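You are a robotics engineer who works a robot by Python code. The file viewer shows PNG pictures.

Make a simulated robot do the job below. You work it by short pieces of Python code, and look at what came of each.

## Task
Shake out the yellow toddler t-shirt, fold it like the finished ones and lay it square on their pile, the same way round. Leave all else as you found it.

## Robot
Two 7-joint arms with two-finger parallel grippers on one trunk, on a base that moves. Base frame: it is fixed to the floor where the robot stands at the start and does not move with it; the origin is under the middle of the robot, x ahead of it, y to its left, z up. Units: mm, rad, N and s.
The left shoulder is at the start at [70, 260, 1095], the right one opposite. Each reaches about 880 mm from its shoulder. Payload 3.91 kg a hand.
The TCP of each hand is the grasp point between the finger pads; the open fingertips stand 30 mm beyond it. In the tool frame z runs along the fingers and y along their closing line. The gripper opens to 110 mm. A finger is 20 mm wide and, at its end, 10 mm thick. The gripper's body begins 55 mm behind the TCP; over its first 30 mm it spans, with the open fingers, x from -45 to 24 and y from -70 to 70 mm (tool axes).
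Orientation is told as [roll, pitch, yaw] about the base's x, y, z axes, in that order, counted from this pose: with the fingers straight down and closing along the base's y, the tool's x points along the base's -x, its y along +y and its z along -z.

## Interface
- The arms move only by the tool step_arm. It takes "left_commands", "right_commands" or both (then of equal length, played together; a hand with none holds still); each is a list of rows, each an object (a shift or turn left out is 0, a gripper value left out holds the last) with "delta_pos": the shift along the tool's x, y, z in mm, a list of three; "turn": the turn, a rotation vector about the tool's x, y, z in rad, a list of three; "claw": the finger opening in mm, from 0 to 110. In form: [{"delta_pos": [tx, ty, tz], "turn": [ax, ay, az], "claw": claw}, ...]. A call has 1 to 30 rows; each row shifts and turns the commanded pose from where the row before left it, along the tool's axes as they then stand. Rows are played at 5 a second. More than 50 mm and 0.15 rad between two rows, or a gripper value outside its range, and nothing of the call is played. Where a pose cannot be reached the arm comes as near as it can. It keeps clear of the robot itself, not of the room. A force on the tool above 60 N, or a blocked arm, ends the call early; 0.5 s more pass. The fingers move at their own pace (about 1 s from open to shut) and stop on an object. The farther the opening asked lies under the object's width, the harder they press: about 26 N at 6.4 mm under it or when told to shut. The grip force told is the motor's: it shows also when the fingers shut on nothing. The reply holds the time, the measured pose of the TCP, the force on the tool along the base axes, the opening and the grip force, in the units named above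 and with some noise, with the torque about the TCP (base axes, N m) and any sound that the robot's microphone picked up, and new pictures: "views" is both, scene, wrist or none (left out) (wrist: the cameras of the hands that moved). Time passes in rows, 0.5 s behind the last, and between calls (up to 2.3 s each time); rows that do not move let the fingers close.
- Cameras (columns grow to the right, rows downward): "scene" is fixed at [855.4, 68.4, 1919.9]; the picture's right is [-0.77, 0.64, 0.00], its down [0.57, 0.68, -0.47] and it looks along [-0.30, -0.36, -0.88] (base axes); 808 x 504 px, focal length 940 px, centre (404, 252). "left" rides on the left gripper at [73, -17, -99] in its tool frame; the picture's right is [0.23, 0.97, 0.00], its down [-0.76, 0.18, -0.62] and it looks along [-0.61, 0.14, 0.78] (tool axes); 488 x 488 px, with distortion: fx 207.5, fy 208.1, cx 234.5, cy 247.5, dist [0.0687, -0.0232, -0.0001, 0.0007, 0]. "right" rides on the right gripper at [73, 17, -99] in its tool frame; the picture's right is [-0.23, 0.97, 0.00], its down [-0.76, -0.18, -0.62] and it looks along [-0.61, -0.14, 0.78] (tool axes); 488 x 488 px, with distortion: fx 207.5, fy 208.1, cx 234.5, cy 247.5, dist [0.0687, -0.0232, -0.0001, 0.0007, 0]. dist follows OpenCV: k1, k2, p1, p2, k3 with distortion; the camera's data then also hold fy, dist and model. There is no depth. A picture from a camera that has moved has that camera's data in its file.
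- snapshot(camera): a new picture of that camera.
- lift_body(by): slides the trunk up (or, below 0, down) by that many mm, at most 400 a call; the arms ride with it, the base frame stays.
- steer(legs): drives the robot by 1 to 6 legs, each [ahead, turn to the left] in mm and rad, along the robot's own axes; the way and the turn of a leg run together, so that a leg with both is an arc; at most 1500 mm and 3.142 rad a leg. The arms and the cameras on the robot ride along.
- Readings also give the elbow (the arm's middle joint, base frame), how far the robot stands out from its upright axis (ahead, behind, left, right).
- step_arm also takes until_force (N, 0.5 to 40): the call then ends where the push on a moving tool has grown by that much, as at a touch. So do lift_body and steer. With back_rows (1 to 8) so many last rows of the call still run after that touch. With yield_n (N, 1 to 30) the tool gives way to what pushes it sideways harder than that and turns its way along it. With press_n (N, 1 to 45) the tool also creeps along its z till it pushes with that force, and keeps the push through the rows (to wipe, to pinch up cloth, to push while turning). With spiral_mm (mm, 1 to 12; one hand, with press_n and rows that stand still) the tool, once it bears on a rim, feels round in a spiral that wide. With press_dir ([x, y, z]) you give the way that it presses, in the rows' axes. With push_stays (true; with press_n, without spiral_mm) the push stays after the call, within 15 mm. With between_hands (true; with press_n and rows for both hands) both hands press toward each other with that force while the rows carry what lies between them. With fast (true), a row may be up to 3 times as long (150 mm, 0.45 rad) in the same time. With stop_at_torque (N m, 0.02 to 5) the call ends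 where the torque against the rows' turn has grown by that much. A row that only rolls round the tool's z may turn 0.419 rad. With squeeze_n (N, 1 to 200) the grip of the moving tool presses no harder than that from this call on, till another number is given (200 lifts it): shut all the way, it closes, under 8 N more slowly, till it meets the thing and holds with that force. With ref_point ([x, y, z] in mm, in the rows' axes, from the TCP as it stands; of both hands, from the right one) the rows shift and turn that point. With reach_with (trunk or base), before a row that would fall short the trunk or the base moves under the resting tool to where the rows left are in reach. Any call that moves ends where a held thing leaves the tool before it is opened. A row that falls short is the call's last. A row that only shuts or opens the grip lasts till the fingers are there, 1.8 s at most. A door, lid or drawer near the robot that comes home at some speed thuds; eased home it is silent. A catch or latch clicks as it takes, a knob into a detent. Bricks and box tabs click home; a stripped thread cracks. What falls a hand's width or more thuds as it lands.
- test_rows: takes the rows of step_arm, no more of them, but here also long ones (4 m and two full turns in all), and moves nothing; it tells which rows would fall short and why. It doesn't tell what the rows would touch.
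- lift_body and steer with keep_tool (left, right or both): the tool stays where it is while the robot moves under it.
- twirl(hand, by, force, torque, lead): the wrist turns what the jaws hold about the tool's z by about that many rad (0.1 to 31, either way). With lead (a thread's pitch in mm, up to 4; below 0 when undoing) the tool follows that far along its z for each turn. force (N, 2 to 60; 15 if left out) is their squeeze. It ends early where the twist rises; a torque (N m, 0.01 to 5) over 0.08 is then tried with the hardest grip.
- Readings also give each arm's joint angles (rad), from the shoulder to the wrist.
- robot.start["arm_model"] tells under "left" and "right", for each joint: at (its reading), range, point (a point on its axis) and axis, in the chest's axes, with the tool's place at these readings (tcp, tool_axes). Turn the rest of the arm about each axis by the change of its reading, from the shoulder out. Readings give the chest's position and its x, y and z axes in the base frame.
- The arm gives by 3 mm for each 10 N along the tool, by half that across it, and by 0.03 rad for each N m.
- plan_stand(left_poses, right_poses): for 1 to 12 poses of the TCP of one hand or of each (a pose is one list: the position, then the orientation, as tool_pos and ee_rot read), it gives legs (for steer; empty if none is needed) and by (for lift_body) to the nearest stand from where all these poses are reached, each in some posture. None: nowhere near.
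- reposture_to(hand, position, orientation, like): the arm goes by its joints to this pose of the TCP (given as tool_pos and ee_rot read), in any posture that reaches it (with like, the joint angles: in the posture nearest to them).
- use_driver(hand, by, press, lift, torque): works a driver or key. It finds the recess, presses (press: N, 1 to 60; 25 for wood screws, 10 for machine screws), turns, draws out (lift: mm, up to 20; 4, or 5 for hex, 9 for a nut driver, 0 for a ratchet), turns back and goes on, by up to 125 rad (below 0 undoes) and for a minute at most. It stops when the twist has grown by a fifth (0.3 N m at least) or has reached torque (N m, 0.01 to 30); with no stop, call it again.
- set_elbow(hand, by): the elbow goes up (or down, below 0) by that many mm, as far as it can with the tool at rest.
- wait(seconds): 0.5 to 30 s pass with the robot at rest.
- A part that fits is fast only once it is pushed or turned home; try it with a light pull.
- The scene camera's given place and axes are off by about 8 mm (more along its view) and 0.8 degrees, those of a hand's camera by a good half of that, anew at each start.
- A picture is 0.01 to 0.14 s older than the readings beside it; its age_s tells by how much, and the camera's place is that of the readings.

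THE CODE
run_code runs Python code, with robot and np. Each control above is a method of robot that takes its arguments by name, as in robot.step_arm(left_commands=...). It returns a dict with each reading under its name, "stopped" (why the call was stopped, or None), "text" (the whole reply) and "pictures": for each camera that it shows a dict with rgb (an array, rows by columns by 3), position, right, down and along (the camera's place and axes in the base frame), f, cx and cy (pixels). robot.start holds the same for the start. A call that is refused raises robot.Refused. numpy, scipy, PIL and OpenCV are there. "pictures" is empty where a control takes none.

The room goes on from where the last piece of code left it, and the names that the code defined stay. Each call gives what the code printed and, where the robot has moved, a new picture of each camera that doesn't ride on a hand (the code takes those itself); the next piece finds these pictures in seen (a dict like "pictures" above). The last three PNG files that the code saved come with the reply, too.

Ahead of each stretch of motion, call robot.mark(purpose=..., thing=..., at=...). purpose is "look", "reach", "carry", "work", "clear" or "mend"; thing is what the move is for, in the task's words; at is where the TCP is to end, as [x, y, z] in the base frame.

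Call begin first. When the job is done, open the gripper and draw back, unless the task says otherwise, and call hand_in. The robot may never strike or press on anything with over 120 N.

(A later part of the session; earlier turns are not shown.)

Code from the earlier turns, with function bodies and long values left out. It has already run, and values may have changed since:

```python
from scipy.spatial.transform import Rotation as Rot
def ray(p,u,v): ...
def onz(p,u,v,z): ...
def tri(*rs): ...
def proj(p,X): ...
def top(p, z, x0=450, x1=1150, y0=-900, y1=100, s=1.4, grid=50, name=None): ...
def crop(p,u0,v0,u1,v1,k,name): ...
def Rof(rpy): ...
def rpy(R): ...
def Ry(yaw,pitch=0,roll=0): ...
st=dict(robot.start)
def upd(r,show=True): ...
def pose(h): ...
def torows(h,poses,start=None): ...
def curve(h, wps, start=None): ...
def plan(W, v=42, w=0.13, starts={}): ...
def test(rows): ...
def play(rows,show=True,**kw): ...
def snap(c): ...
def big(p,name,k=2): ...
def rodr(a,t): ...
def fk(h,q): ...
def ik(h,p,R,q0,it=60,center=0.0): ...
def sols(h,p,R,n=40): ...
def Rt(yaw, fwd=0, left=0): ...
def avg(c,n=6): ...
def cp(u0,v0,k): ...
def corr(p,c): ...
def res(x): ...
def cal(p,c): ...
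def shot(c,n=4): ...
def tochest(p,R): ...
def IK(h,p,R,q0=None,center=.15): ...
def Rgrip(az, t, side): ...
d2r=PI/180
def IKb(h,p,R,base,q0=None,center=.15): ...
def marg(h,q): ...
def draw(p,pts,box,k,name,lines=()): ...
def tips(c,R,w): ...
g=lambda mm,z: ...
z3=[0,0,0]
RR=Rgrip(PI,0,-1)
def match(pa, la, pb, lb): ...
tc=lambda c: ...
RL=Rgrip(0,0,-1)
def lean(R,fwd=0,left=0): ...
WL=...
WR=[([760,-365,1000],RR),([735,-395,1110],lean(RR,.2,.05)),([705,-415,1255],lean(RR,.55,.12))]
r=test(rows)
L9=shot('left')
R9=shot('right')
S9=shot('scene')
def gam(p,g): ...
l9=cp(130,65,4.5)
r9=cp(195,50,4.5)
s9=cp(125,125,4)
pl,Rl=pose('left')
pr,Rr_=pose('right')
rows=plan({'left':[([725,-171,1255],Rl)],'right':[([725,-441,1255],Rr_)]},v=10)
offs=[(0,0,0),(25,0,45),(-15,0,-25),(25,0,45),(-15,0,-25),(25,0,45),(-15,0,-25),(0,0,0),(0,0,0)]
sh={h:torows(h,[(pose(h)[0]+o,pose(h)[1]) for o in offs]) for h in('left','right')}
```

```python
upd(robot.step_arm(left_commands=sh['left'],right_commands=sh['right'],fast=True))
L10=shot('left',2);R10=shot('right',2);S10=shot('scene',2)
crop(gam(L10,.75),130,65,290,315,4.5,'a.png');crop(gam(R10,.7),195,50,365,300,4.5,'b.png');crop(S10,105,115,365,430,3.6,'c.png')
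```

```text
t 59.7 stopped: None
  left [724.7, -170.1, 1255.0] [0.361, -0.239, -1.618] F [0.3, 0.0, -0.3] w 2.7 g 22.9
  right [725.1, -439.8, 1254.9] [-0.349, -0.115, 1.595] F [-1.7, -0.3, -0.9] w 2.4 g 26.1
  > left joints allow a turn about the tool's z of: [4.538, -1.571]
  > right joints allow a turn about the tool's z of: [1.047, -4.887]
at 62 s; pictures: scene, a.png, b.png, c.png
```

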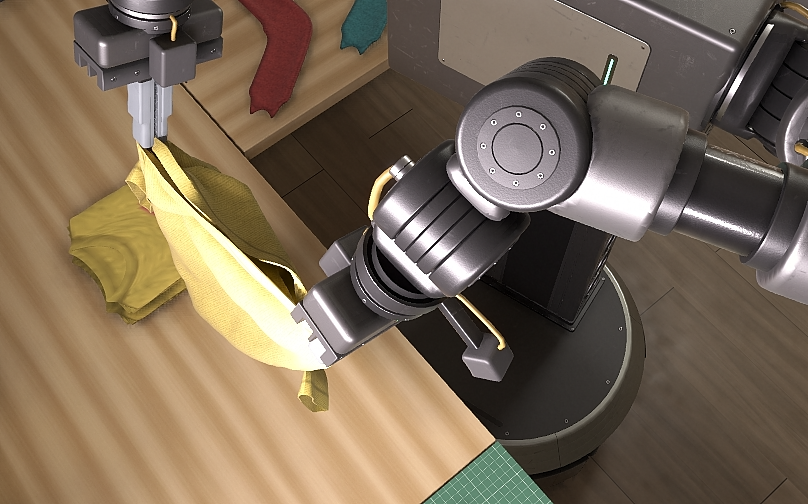

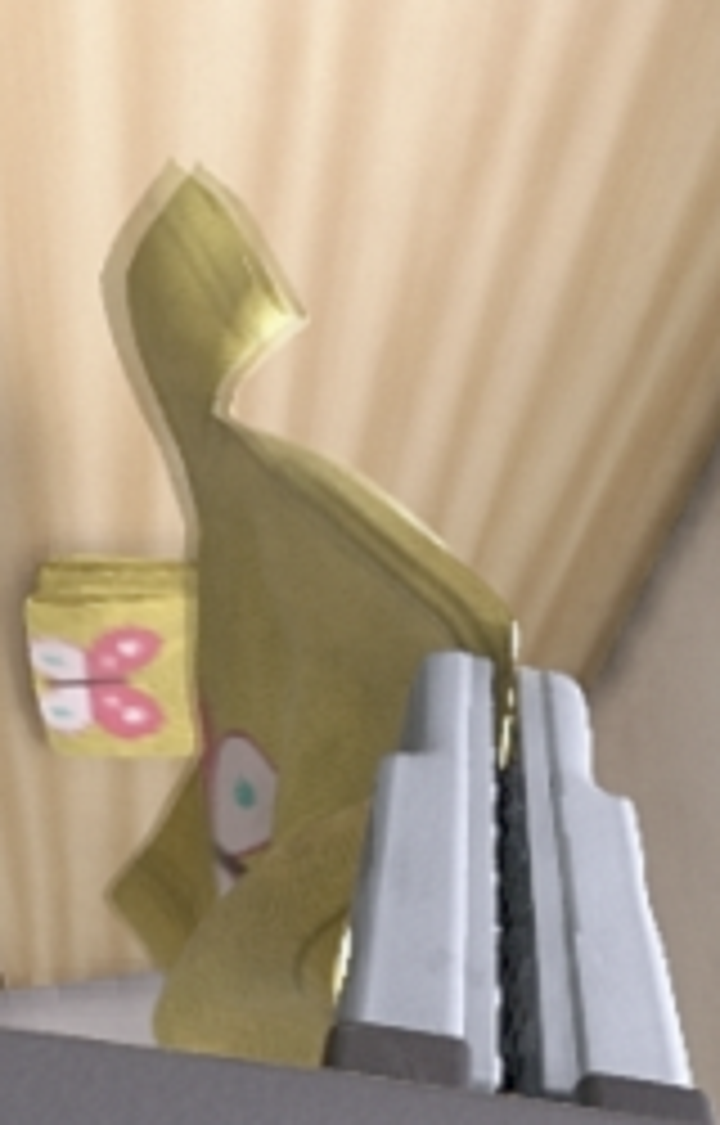

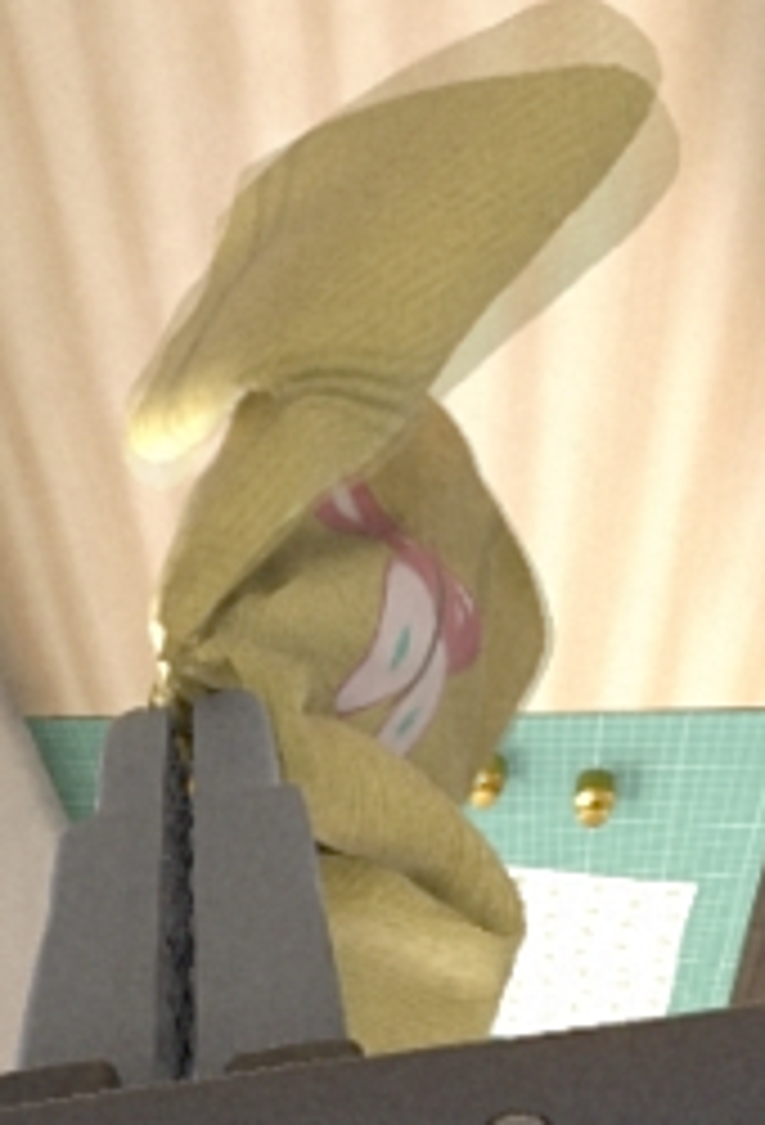

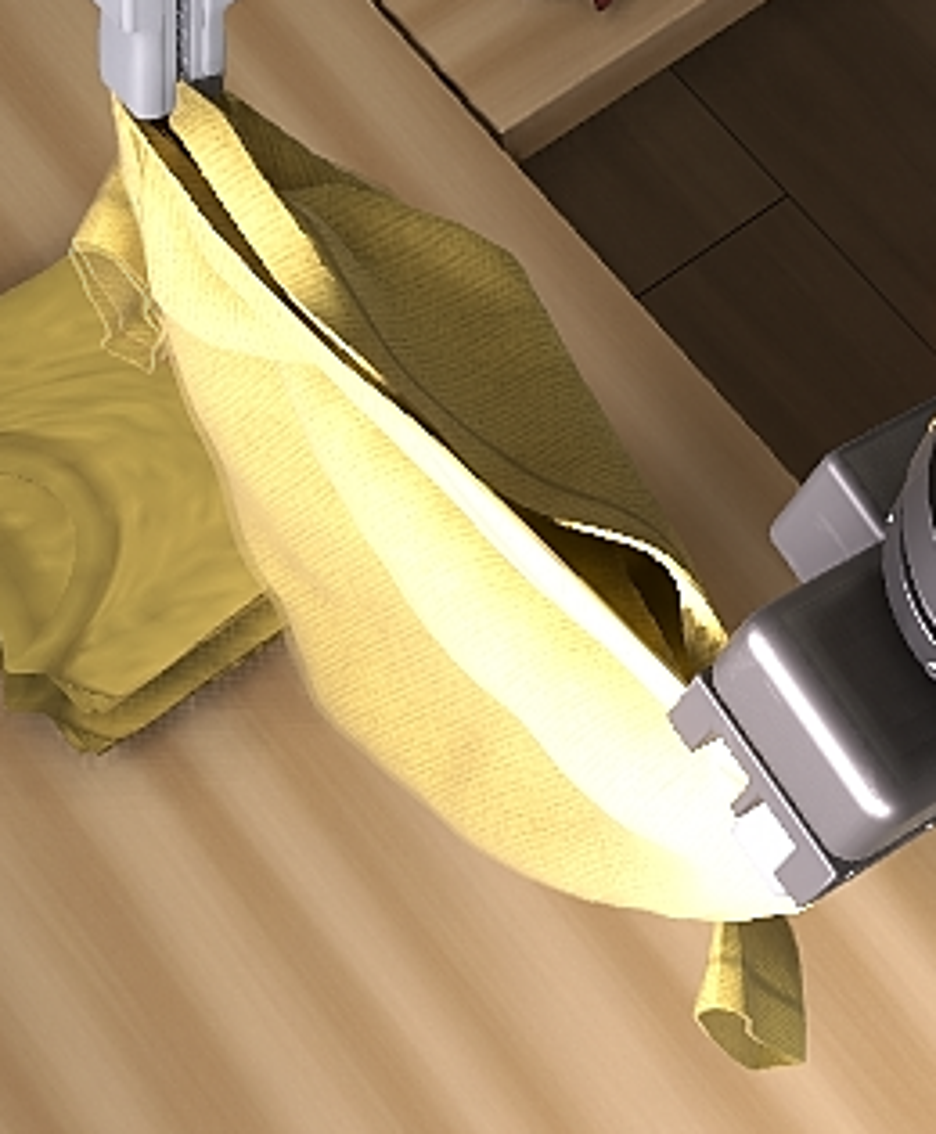

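```python
robot.mark(purpose='mend',thing='yellow toddler t-shirt (free the caught side)',at=[715,-440,1090])
upd(robot.steer(legs=[[0,-0.28]])); print(st['robot x, y, heading'])
pl,Rl=pose('left');pr,Rr_=pose('right')
RLh=lean(RL,.3,0)
rows=plan({'left':[([735,-295,1300],RLh)],'right':[([715,-455,1110],lean(RR,.2,.5))]},v=28)
r=test(rows)
```

```text
t 64.0 stopped: None
  left [755.3, -307.6, 1254.9] [0.361, -0.239, -1.897] F [0.4, -0.2, -0.3] w 2.7 g 22.5
  right [681.3, -566.5, 1254.5] [-0.349, -0.115, 1.316] F [-2.0, 0.3, -1.1] w 2.4 g 26.5
[257.1, -344.4, 0.028]
7 rows; every row is in reach
at 65 s; pictures: scene
```

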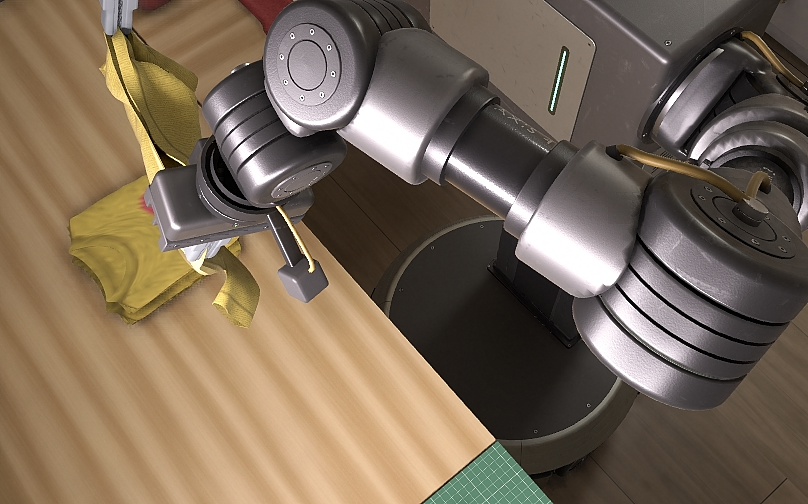

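```python
play(rows)
robot.mark(purpose='clear',thing='yellow toddler t-shirt (let the caught corner go)',at=[700,-560,1160])
pr,Rr_=pose('right')
rows={'right':torows('right',[(pr,Rr_,45),(pr+[0,-4,5],Rr_,45)]+[(pr+np.array([-15,-105,50])*a,Rr_,45) for a in(.2,.5,.8,1)])}
play(rows)
big(snap('left'),'l.png');big(snap('right'),'r.png')
```

```text
t 70.0 stopped: None
  left [735.4, -293.0, 1299.5] [0.304, -0.002, -1.572] F [0.0, -0.2, -0.2] w 2.7 g 22.6
  right [715.0, -454.4, 1109.9] [-0.222, -0.494, 1.623] F [-1.2, 0.1, 0.1] w 2.4 g 26.1
  > left joints allow a turn about the tool's z of: [4.887, -1.396]
  > right joints allow a turn about the tool's z of: [1.222, -4.712]
t 72.5 stopped: None
  left [735.9, -293.5, 1299.1] [0.302, -0.002, -1.572] F [0.1, -0.1, -0.3] w 2.7 g 22.8
  right [700.5, -559.1, 1159.9] [-0.222, -0.494, 1.632] F [-1.2, 0.2, 0.3] w 45.4 g 0.1
  > right joints allow a turn about the tool's z of: [1.396, -4.363]
at 74 s; pictures: scene, l.png, r.png
```

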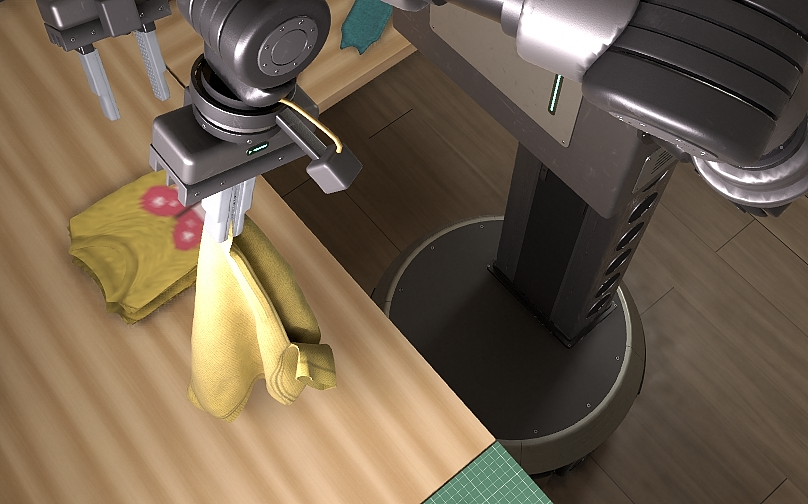

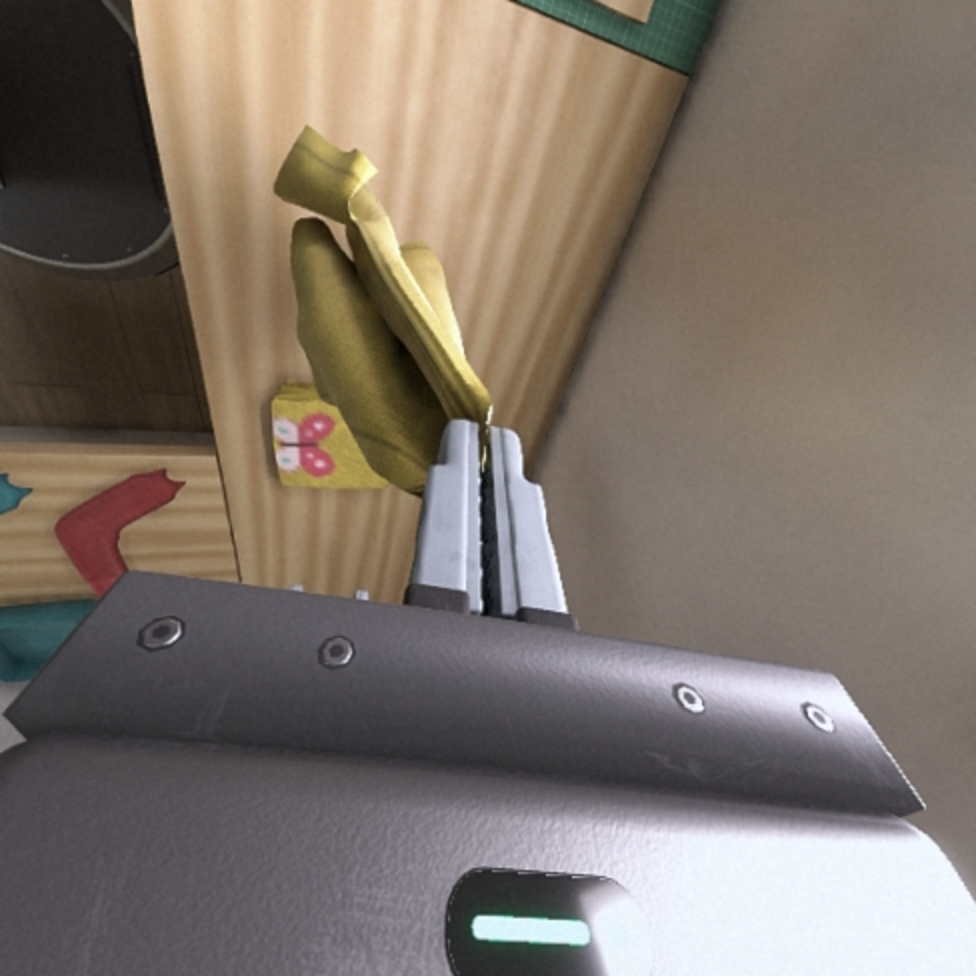

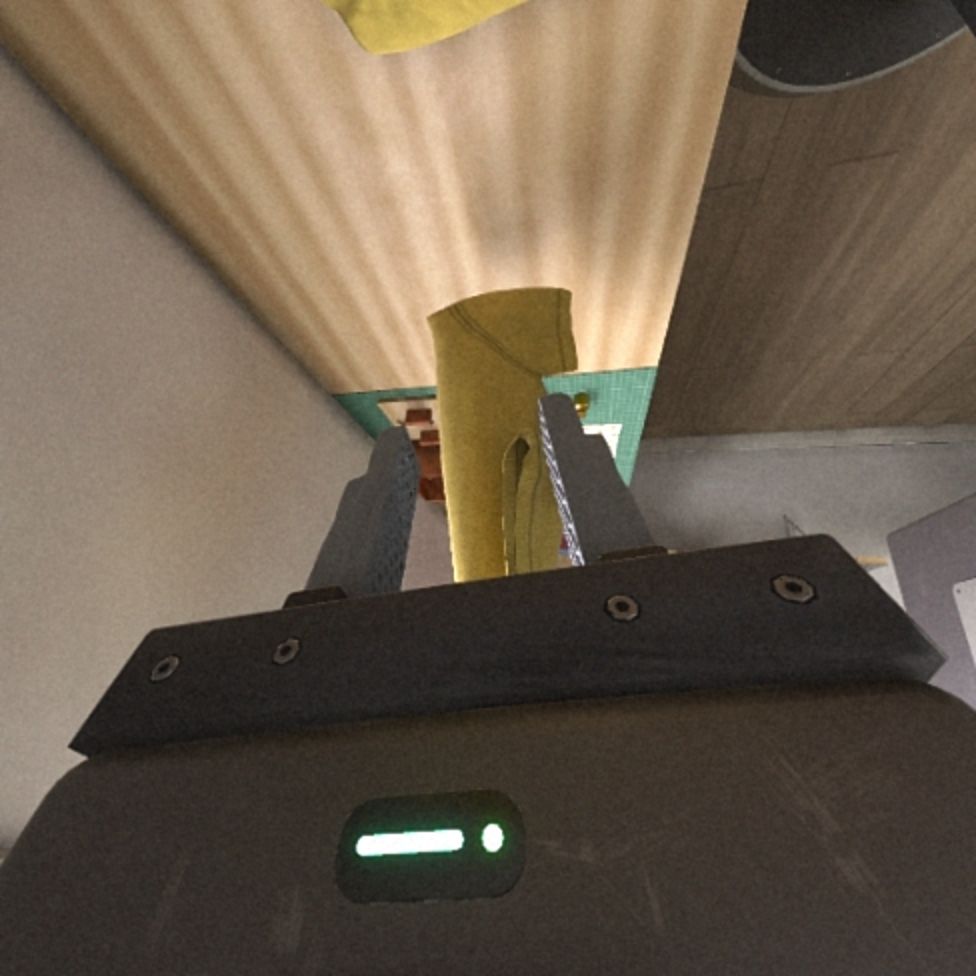

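```python
L11=shot('left',3);R11=shot('right',3);S11=shot('scene',3)
crop(gam(L11,.75),125,50,275,270,5,'a.png');crop(gam(R11,.7),195,130,315,300,6.5,'b.png');crop(S11,170,200,350,430,5,'c.png')
```

```text
at 80 s; pictures: a.png, b.png, c.png
```

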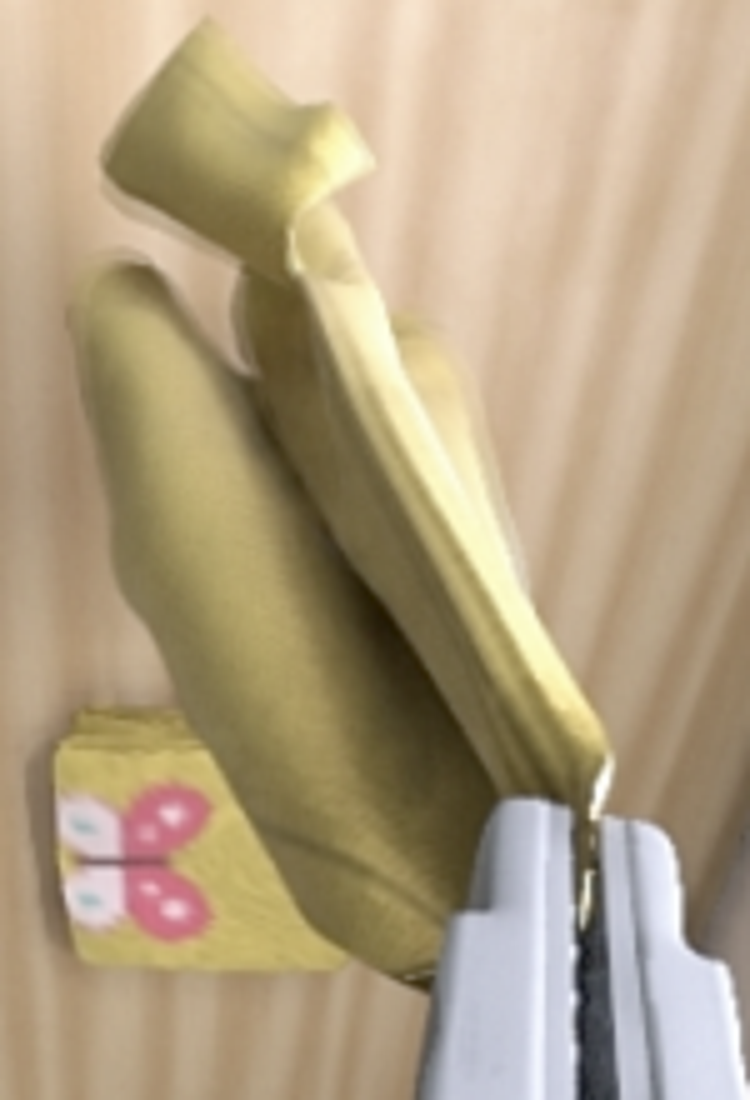

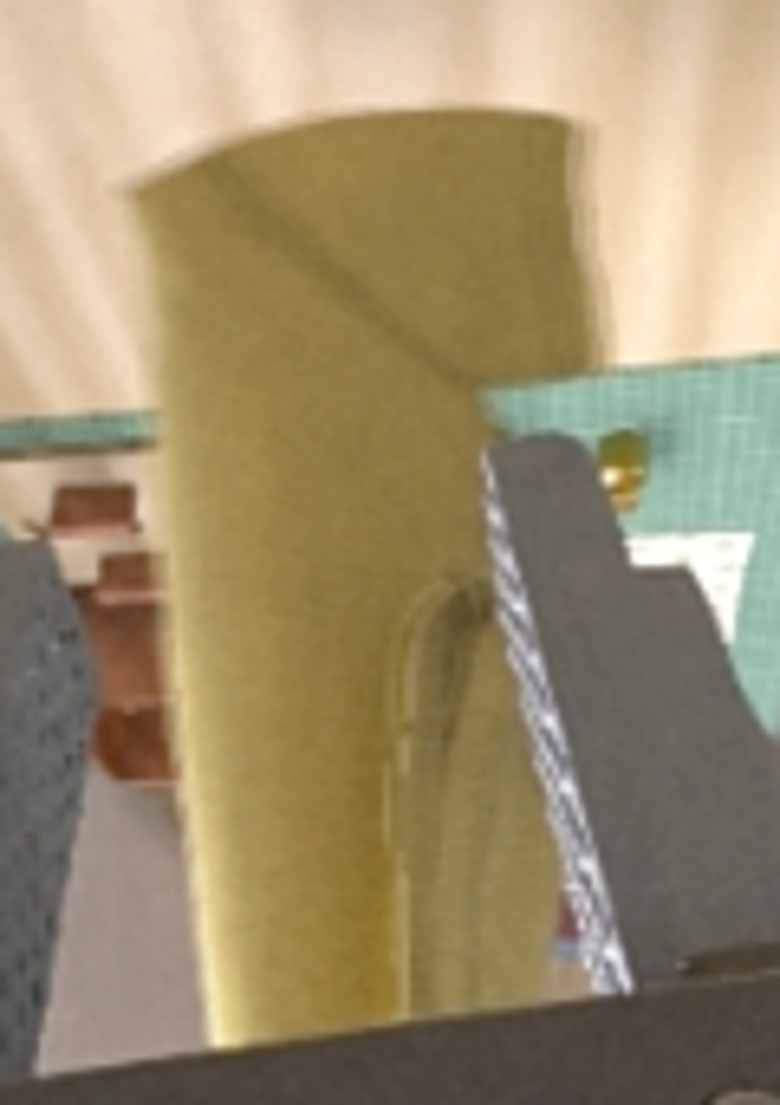

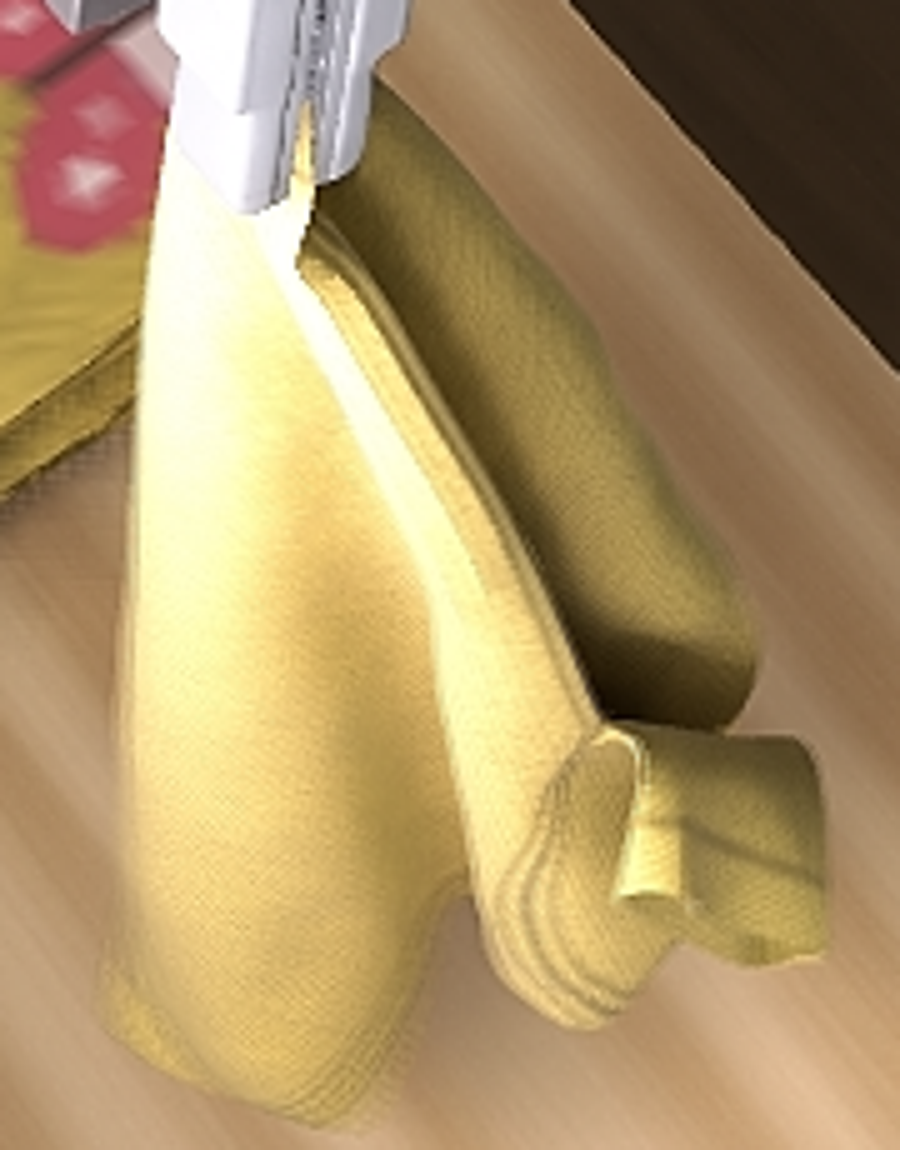

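```python
RH=lean(RR,0,1.05)
robot.mark(purpose='reach',thing='yellow toddler t-shirt (take the hem corner over)',at=[738,-420,1280])
rows=plan({'right':[([738,-420,1280],RH,40)]},v=38)
r=test(rows)
if 'every row' in r['text']:
    play(rows)
    R12=shot('right',2);S12=shot('scene',2);L12=shot('left',2)
    big(gam(R12,.8),'r.png');big(L12,'l.png')
```

```text
5 rows; every row is in reach
t 82.3 stopped: None
  left [735.3, -294.3, 1299.5] [0.304, -0.002, -1.572] F [-0.1, -0.3, -0.2] w 2.7 g 22.4
  right [739.1, -421.7, 1280.5] [0.002, -1.045, 1.569] F [-0.8, -0.6, 0.9] w 40.5 g 0.0
  > right joints allow a turn about the tool's z of: [1.222, -4.887]
at 83 s; pictures: scene, r.png, l.png
```

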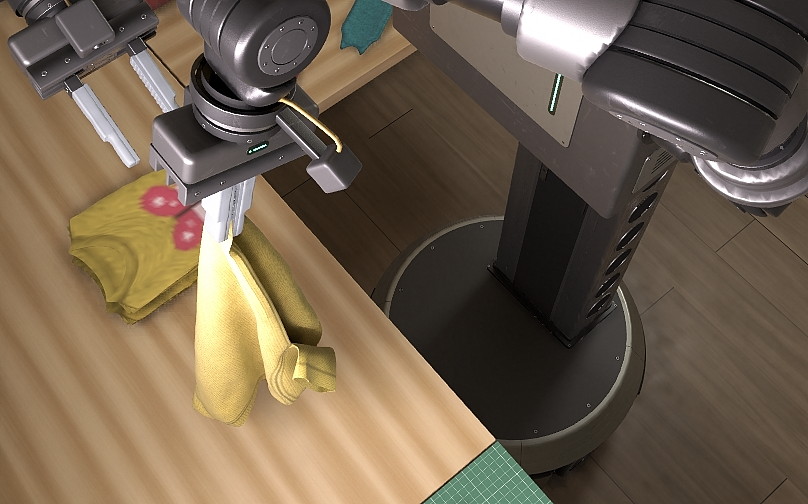

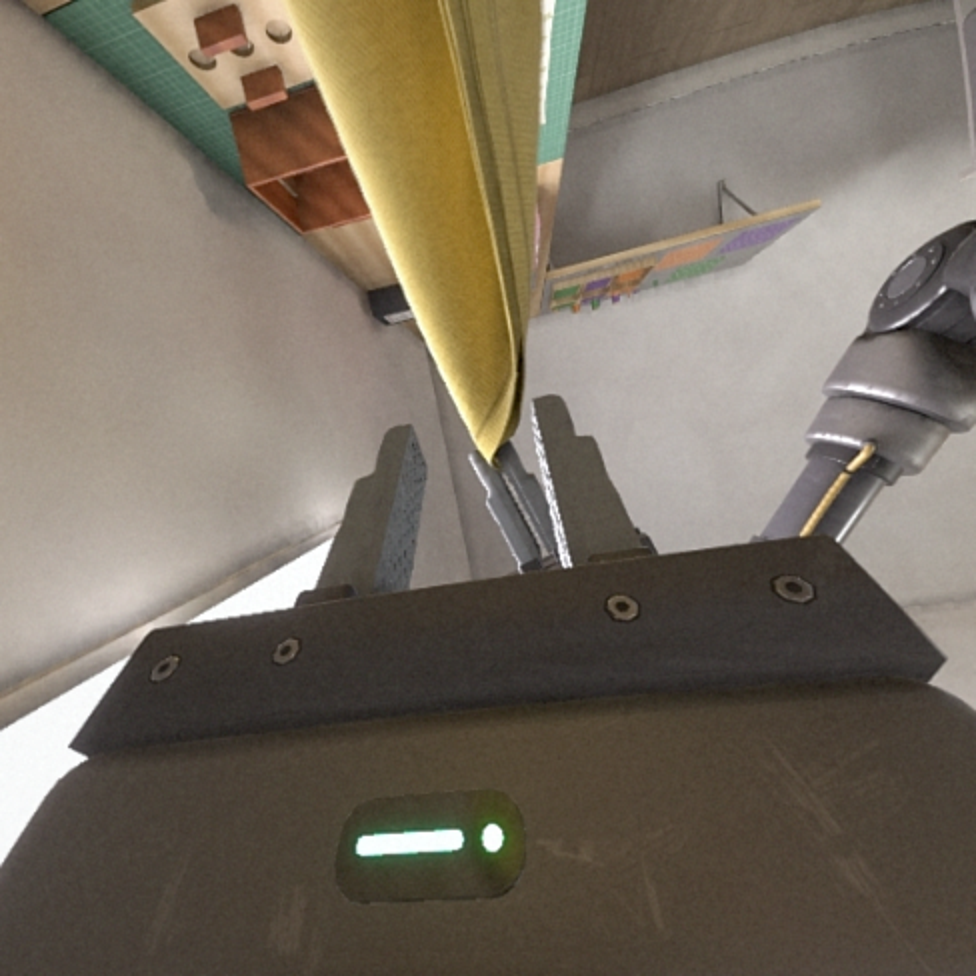

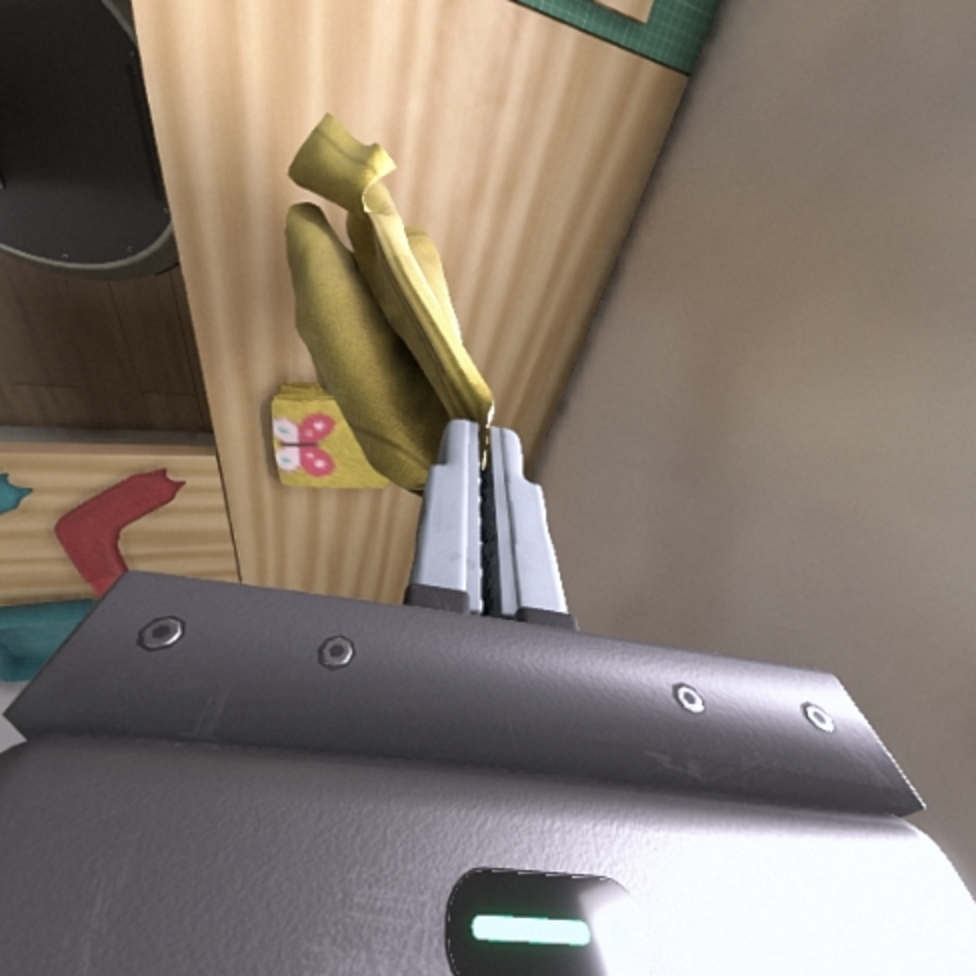

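```python
R12=shot('right',1)
crop(gam(R12,.7),205,130,300,260,9,'a.png')
pl,Rl=pose('left'); print(pl+30*Rl[:,2], R12['position'])
for uv in[(248,232),(255,210),(258,187),(260,175),(253,150),(245,100),(232,50)]:
    o,d=ray(R12,*uv); print(uv,[ (o+d*(y-o[1])/d[1]).round() for y in(-310,-330,-350)])
```

```text
[ 744.28 -294.37 1270.88] [ 724.4  -545.09 1265.62]
(248, 232) [array([ 741., -310., 1283.]), array([ 740., -330., 1282.]), array([ 738., -350., 1280.])]
(255, 210) [array([ 729., -310., 1261.]), array([ 729., -330., 1261.]), array([ 728., -350., 1261.])]
(258, 187) [array([ 722., -310., 1237.]), array([ 722., -330., 1240.]), array([ 722., -350., 1242.])]
(260, 175) [array([ 718., -310., 1226.]), array([ 718., -330., 1229.]), array([ 719., -350., 1232.])]
(253, 150) [array([ 721., -310., 1200.]), array([ 721., -330., 1205.]), array([ 721., -350., 1211.])]
(245, 100) [array([ 721., -310., 1152.]), array([ 721., -330., 1162.]), array([ 721., -350., 1172.])]
(232, 50) [array([ 725., -310., 1108.]), array([ 725., -330., 1121.]), array([ 725., -350., 1135.])]
at 83 s; pictures: a.png
```

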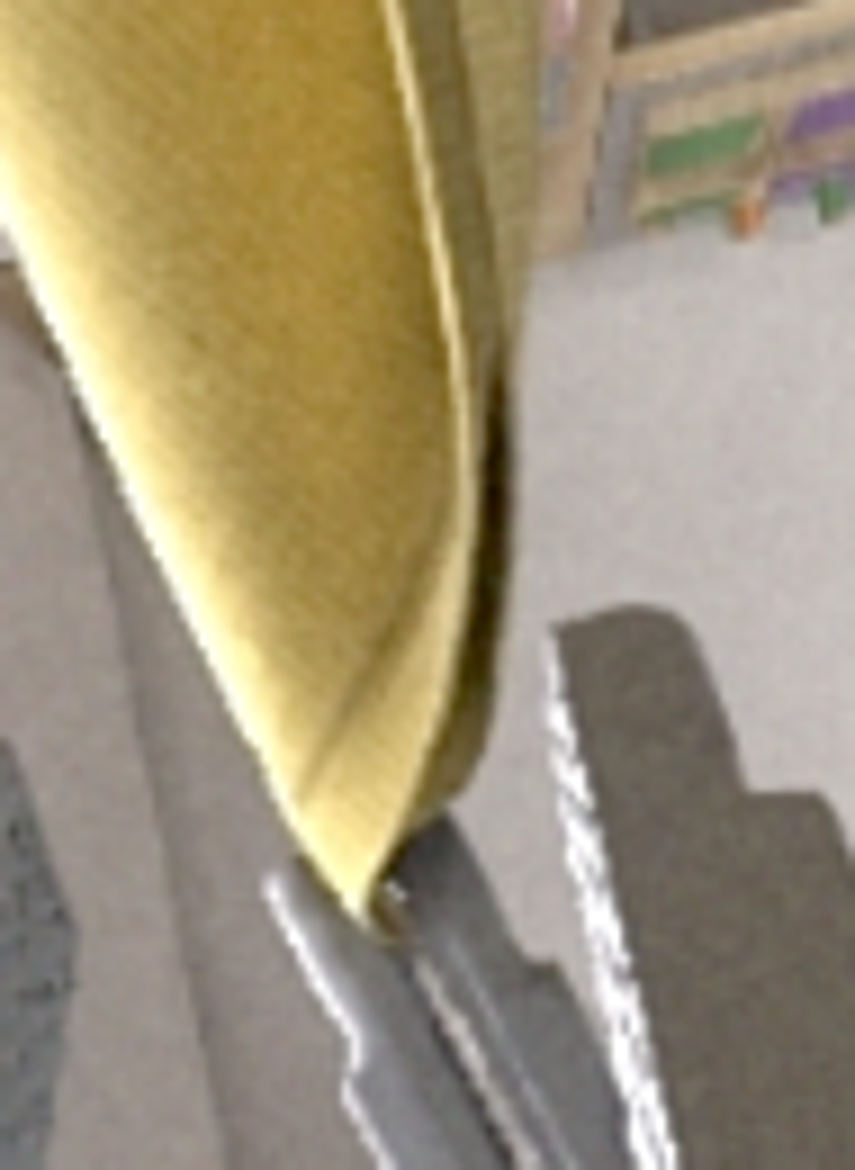

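```python
R12=shot('right',1);L12=shot('left',1);S12=shot('scene',1)
crop(gam(L12,.7),150,170,260,270,9,'a.png');crop(gam(R12,.7),190,0,300,130,8,'b.png');crop(gam(S12,1.6),180,185,270,290,9,'c.png')
```

```text
at 83 s; pictures: a.png, b.png, c.png
```

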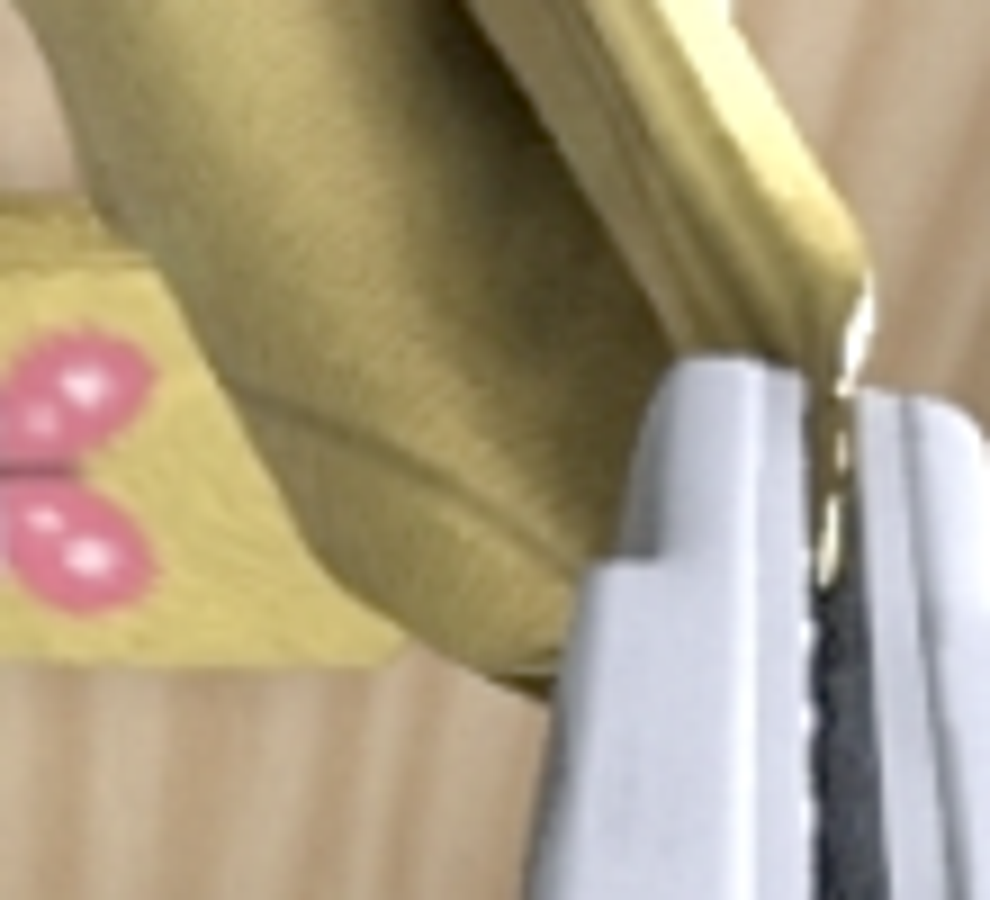

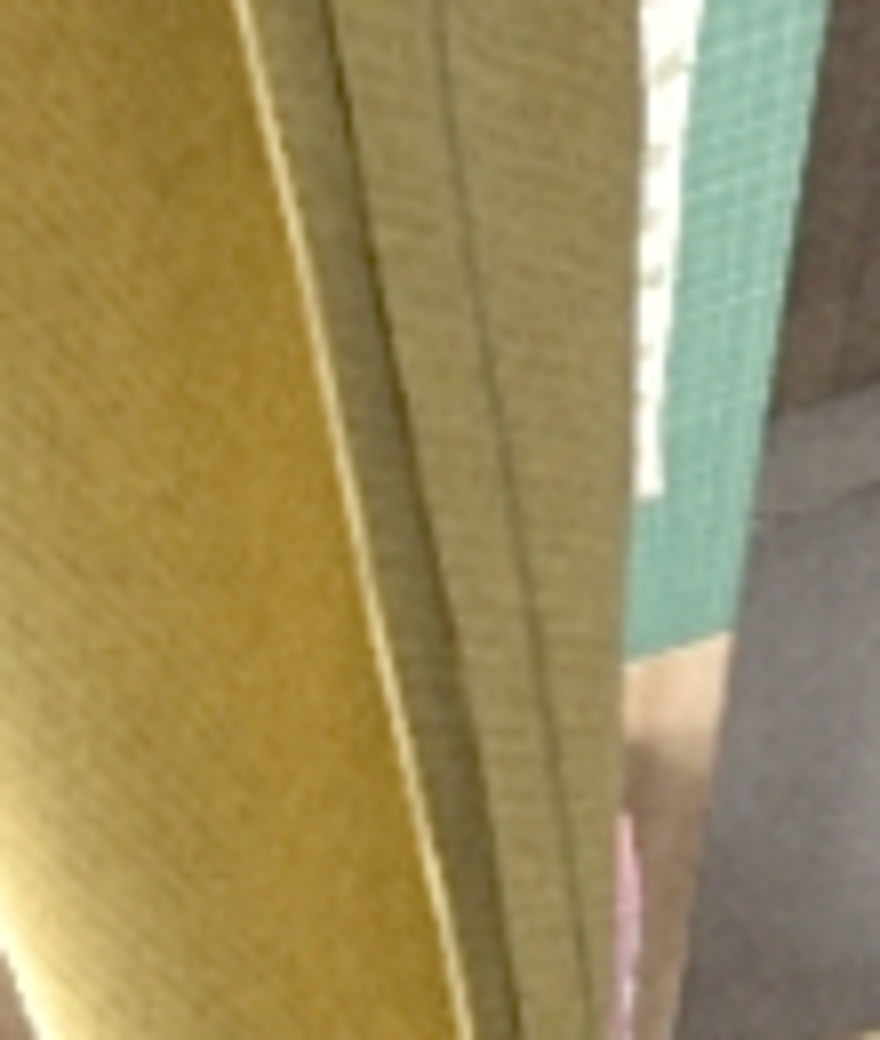

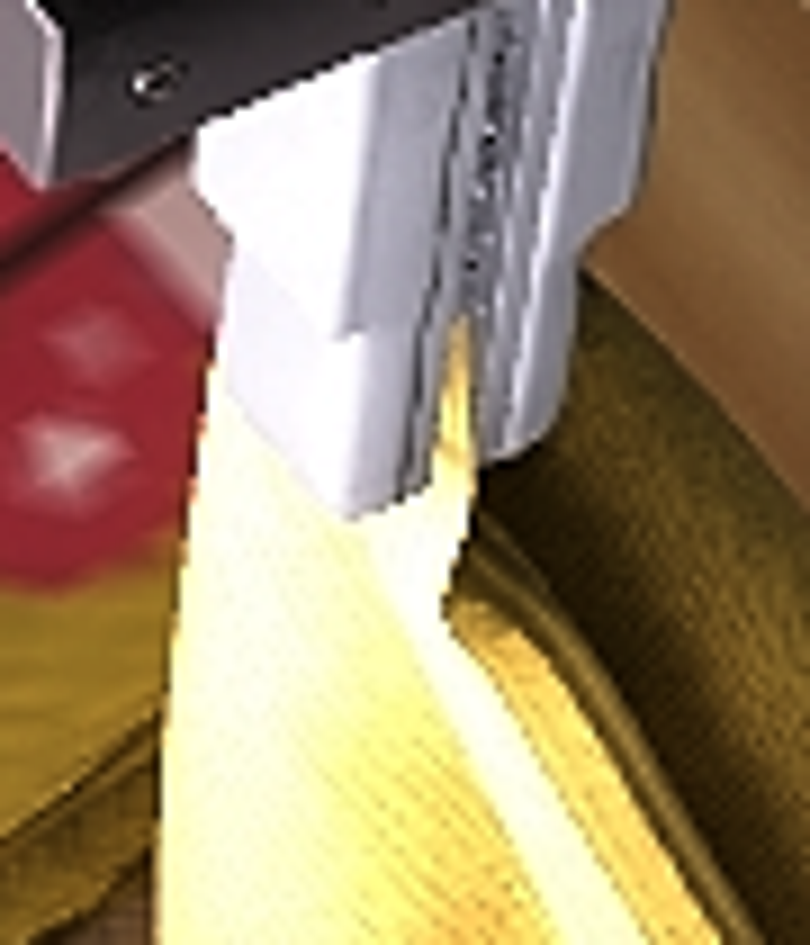

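```python
la=cp(150,170,9);rb=cp(190,0,8);ra=cp(205,130,9)
print('stitch');match(L12,[la(*p) for p in[(250,395),(330,425),(420,465),(500,515),(570,565)]],R12,[rb(*p) for p in[(400,-500),(440,0),(460,200),(500,420),(540,680),(590,1000)]]+[ra(510,250),ra(515,400)])
print('edge');match(L12,[la(*p) for p in[(340,585),(420,635),(490,675),(545,680)]],R12,[rb(*p) for p in[(240,-500),(325,0),(380,300),(450,620),(520,1020)]]+[ra(500,340),ra(515,500),ra(490,740)])
sc=cp(180,185,9)
print('ridge');match(S12,[sc(*p) for p in[(215,370),(190,520),(170,680),(160,900)]],R12,[ra(*p) for p in[(360,920),(290,820),(150,540),(0,230)]]+[rb(0,940)])
```

```text
stitch
   [ 711.8 -331.7 1202.4] 0.0
   [ 716.3 -319.6 1226.8] 0.3
   [ 720.8 -322.8 1228.1] 4.7
   [ 724.9 -326.9 1230. ] 8.8
   [ 728.5 -330.9 1232.1] 12.6
edge
   [ 717.8 -333.6 1234.1] 0.0
   [ 722.  -325.  1252.8] 0.0
   [ 725.5 -320.6 1263.6] 0.4
   [ 727.7 -320.  1264.3] 2.8
ridge
   [ 752.7 -313.  1261.9] 0.1
   [ 759.4 -314.8 1238.4] 0.1
   [ 766.7 -316.7 1211.7] 0.0
   [ 775.8 -319.6 1169.8] 0.0
at 83 s; pictures: none, as the robot has not moved
```

```python
Rz=lambda a:Rot.from_euler('z',a).as_matrix()
RH2=Rz(-28*d2r)@RH; c=np.array([732,-309,1249.]); zt=RH2[:,2]
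robot.mark(purpose='reach',thing='yellow toddler t-shirt (take the hem corner over)',at=list(c-30*zt))
rows=plan({'right':[(c-68*zt,RH2,28),(c-30*zt,RH2,28)]},v=18)
r=test(rows)
if 'every row' in r['text']:
    play(rows)
    R13=shot('right',1);L13=shot('left',1);S13=shot('scene',1)
    crop(gam(R13,.7),150,120,340,300,5,'a.png');crop(gam(L13,.7),150,170,290,300,7,'b.png');crop(gam(S13,1.4),160,160,290,290,7,'c.png')
```

```text
6 rows; every row is in reach
t 84.9 stopped: None
  left [735.0, -293.7, 1299.5] [0.304, -0.002, -1.572] F [-0.2, 0.1, -0.2] w 2.7 g 22.8
  right [719.6, -331.1, 1264.3] [0.016, -1.058, 1.066] F [-3.1, -0.6, 0.0] w 28.4 g 0.0
  > right joints allow a turn about the tool's z of: [0.524, -5.411]
at 86 s; pictures: scene, a.png, b.png, c.png
```

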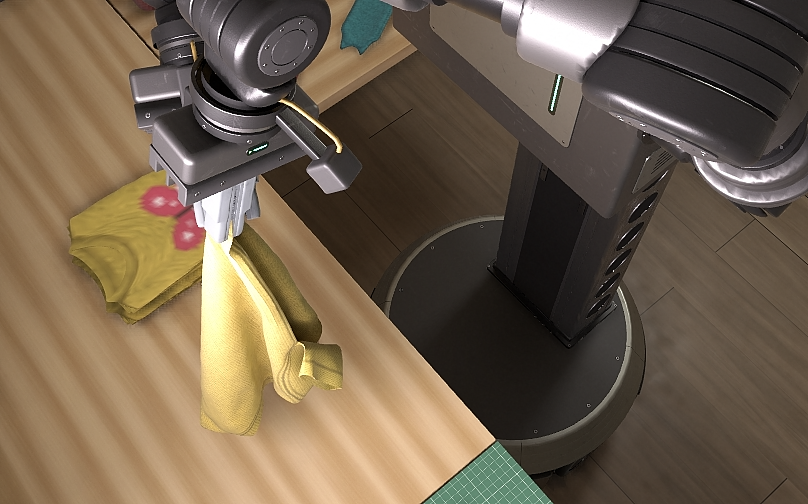

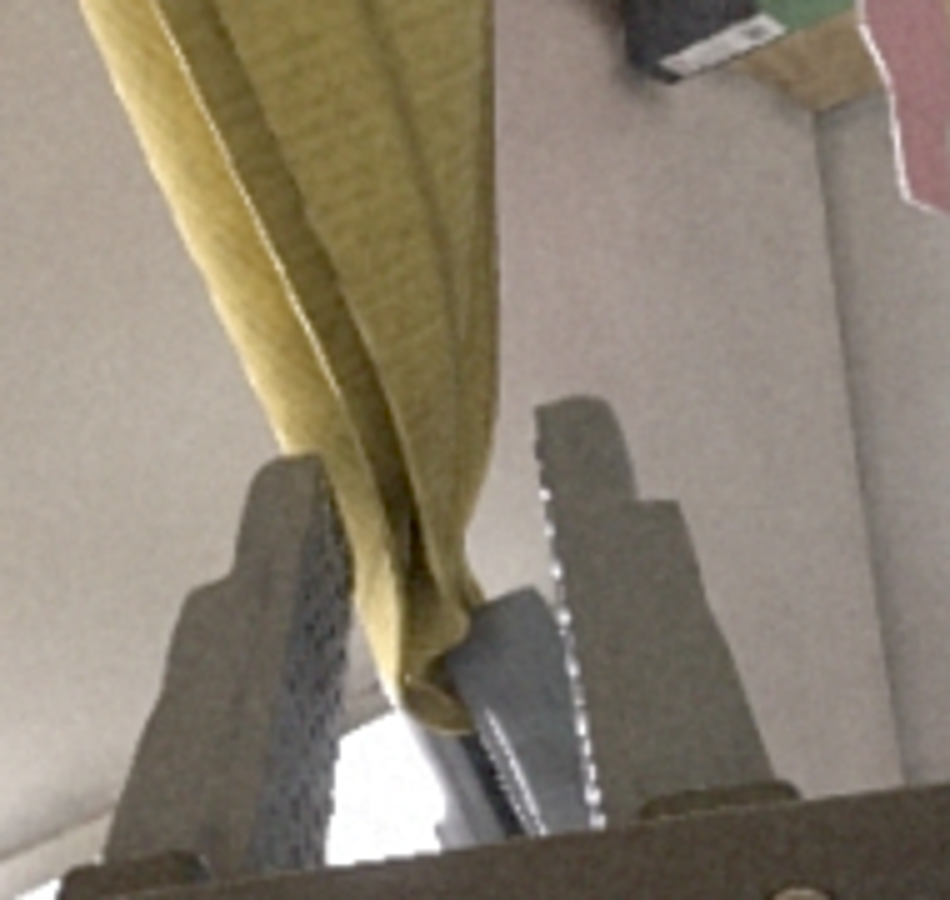

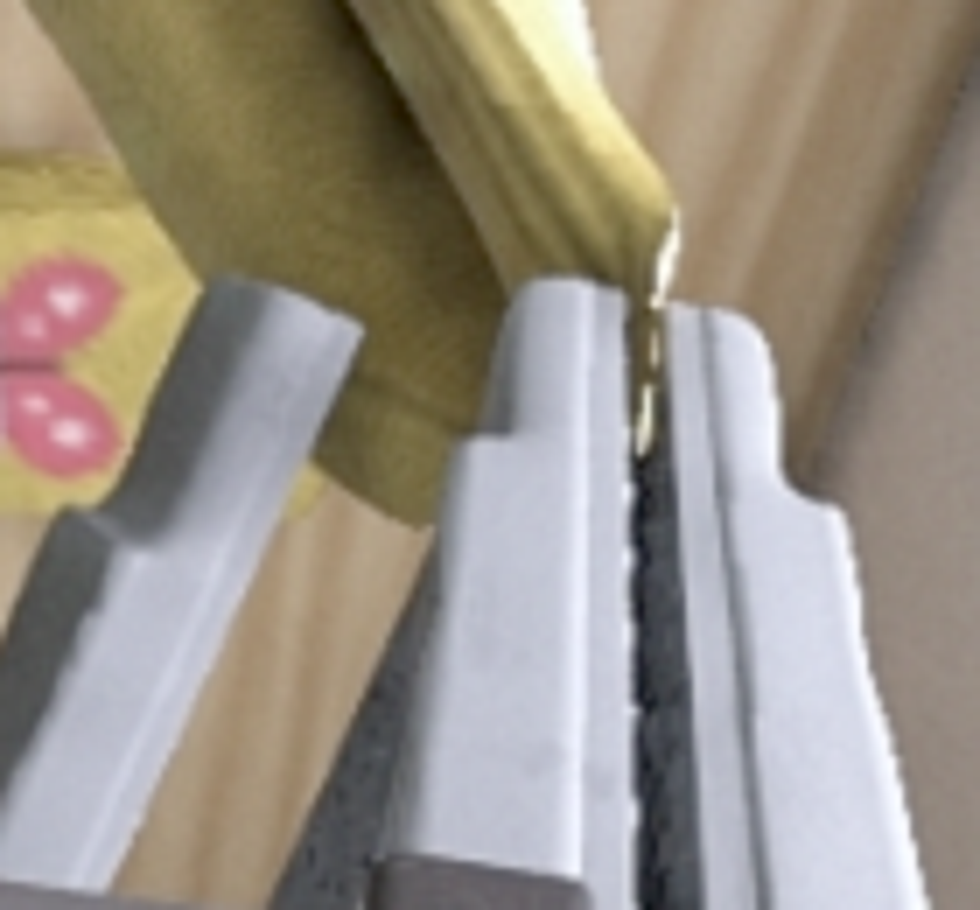

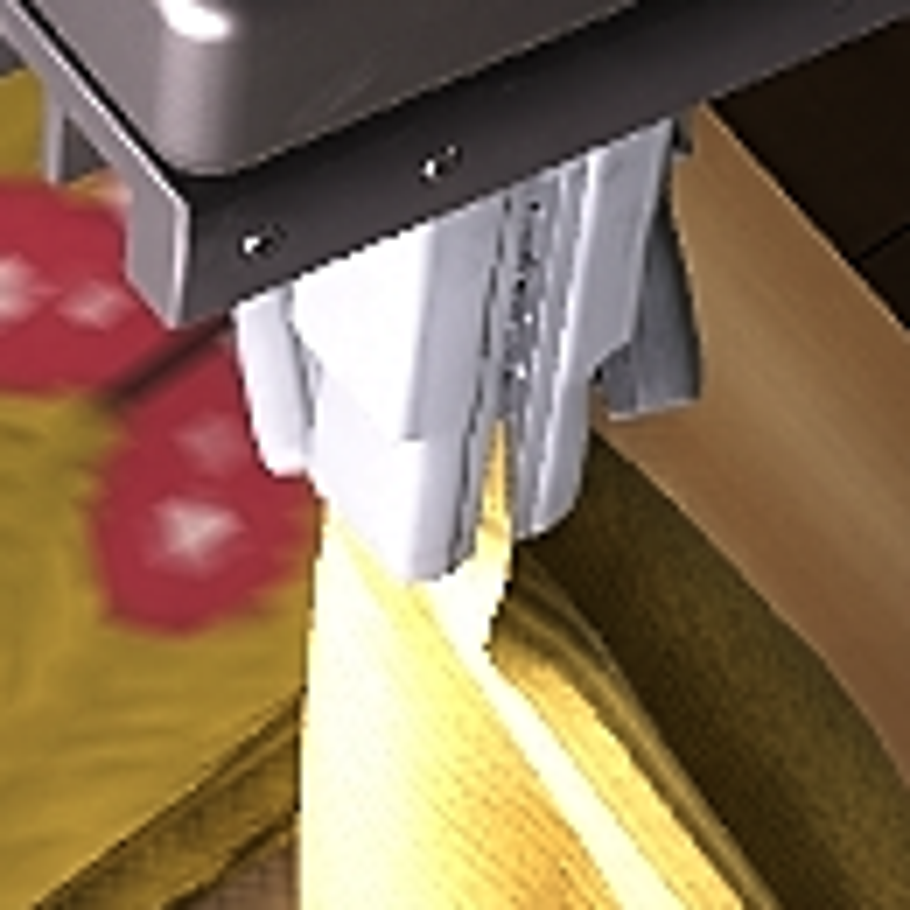

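```python
robot.mark(purpose='work',thing='yellow toddler t-shirt (take the hem corner over)',at=list(c-27*zt))
upd(robot.step_arm(right_commands=[{'delta_pos':[0,0,3],'claw':16},{'delta_pos':z3,'claw':0},{'delta_pos':z3}]))
R14=shot('right',1);L14=shot('left',1)
crop(gam(R14,.7),150,120,340,300,5,'a.png');crop(gam(L14,.7),150,170,290,300,7,'b.png')
```

```text
t 87.6 stopped: None
  left [735.3, -293.5, 1299.0] [0.3, 0.0, -1.573] F [-2.0, 1.3, -1.3] w 2.7 g 22.5
  right [721.9, -329.2, 1263.1] [0.017, -1.058, 1.061] F [-1.6, -2.2, 0.8] w 2.7 g 25.5
  > right joints allow a turn about the tool's z of: [0.524, -5.411]
at 89 s; pictures: scene, a.png, b.png
```

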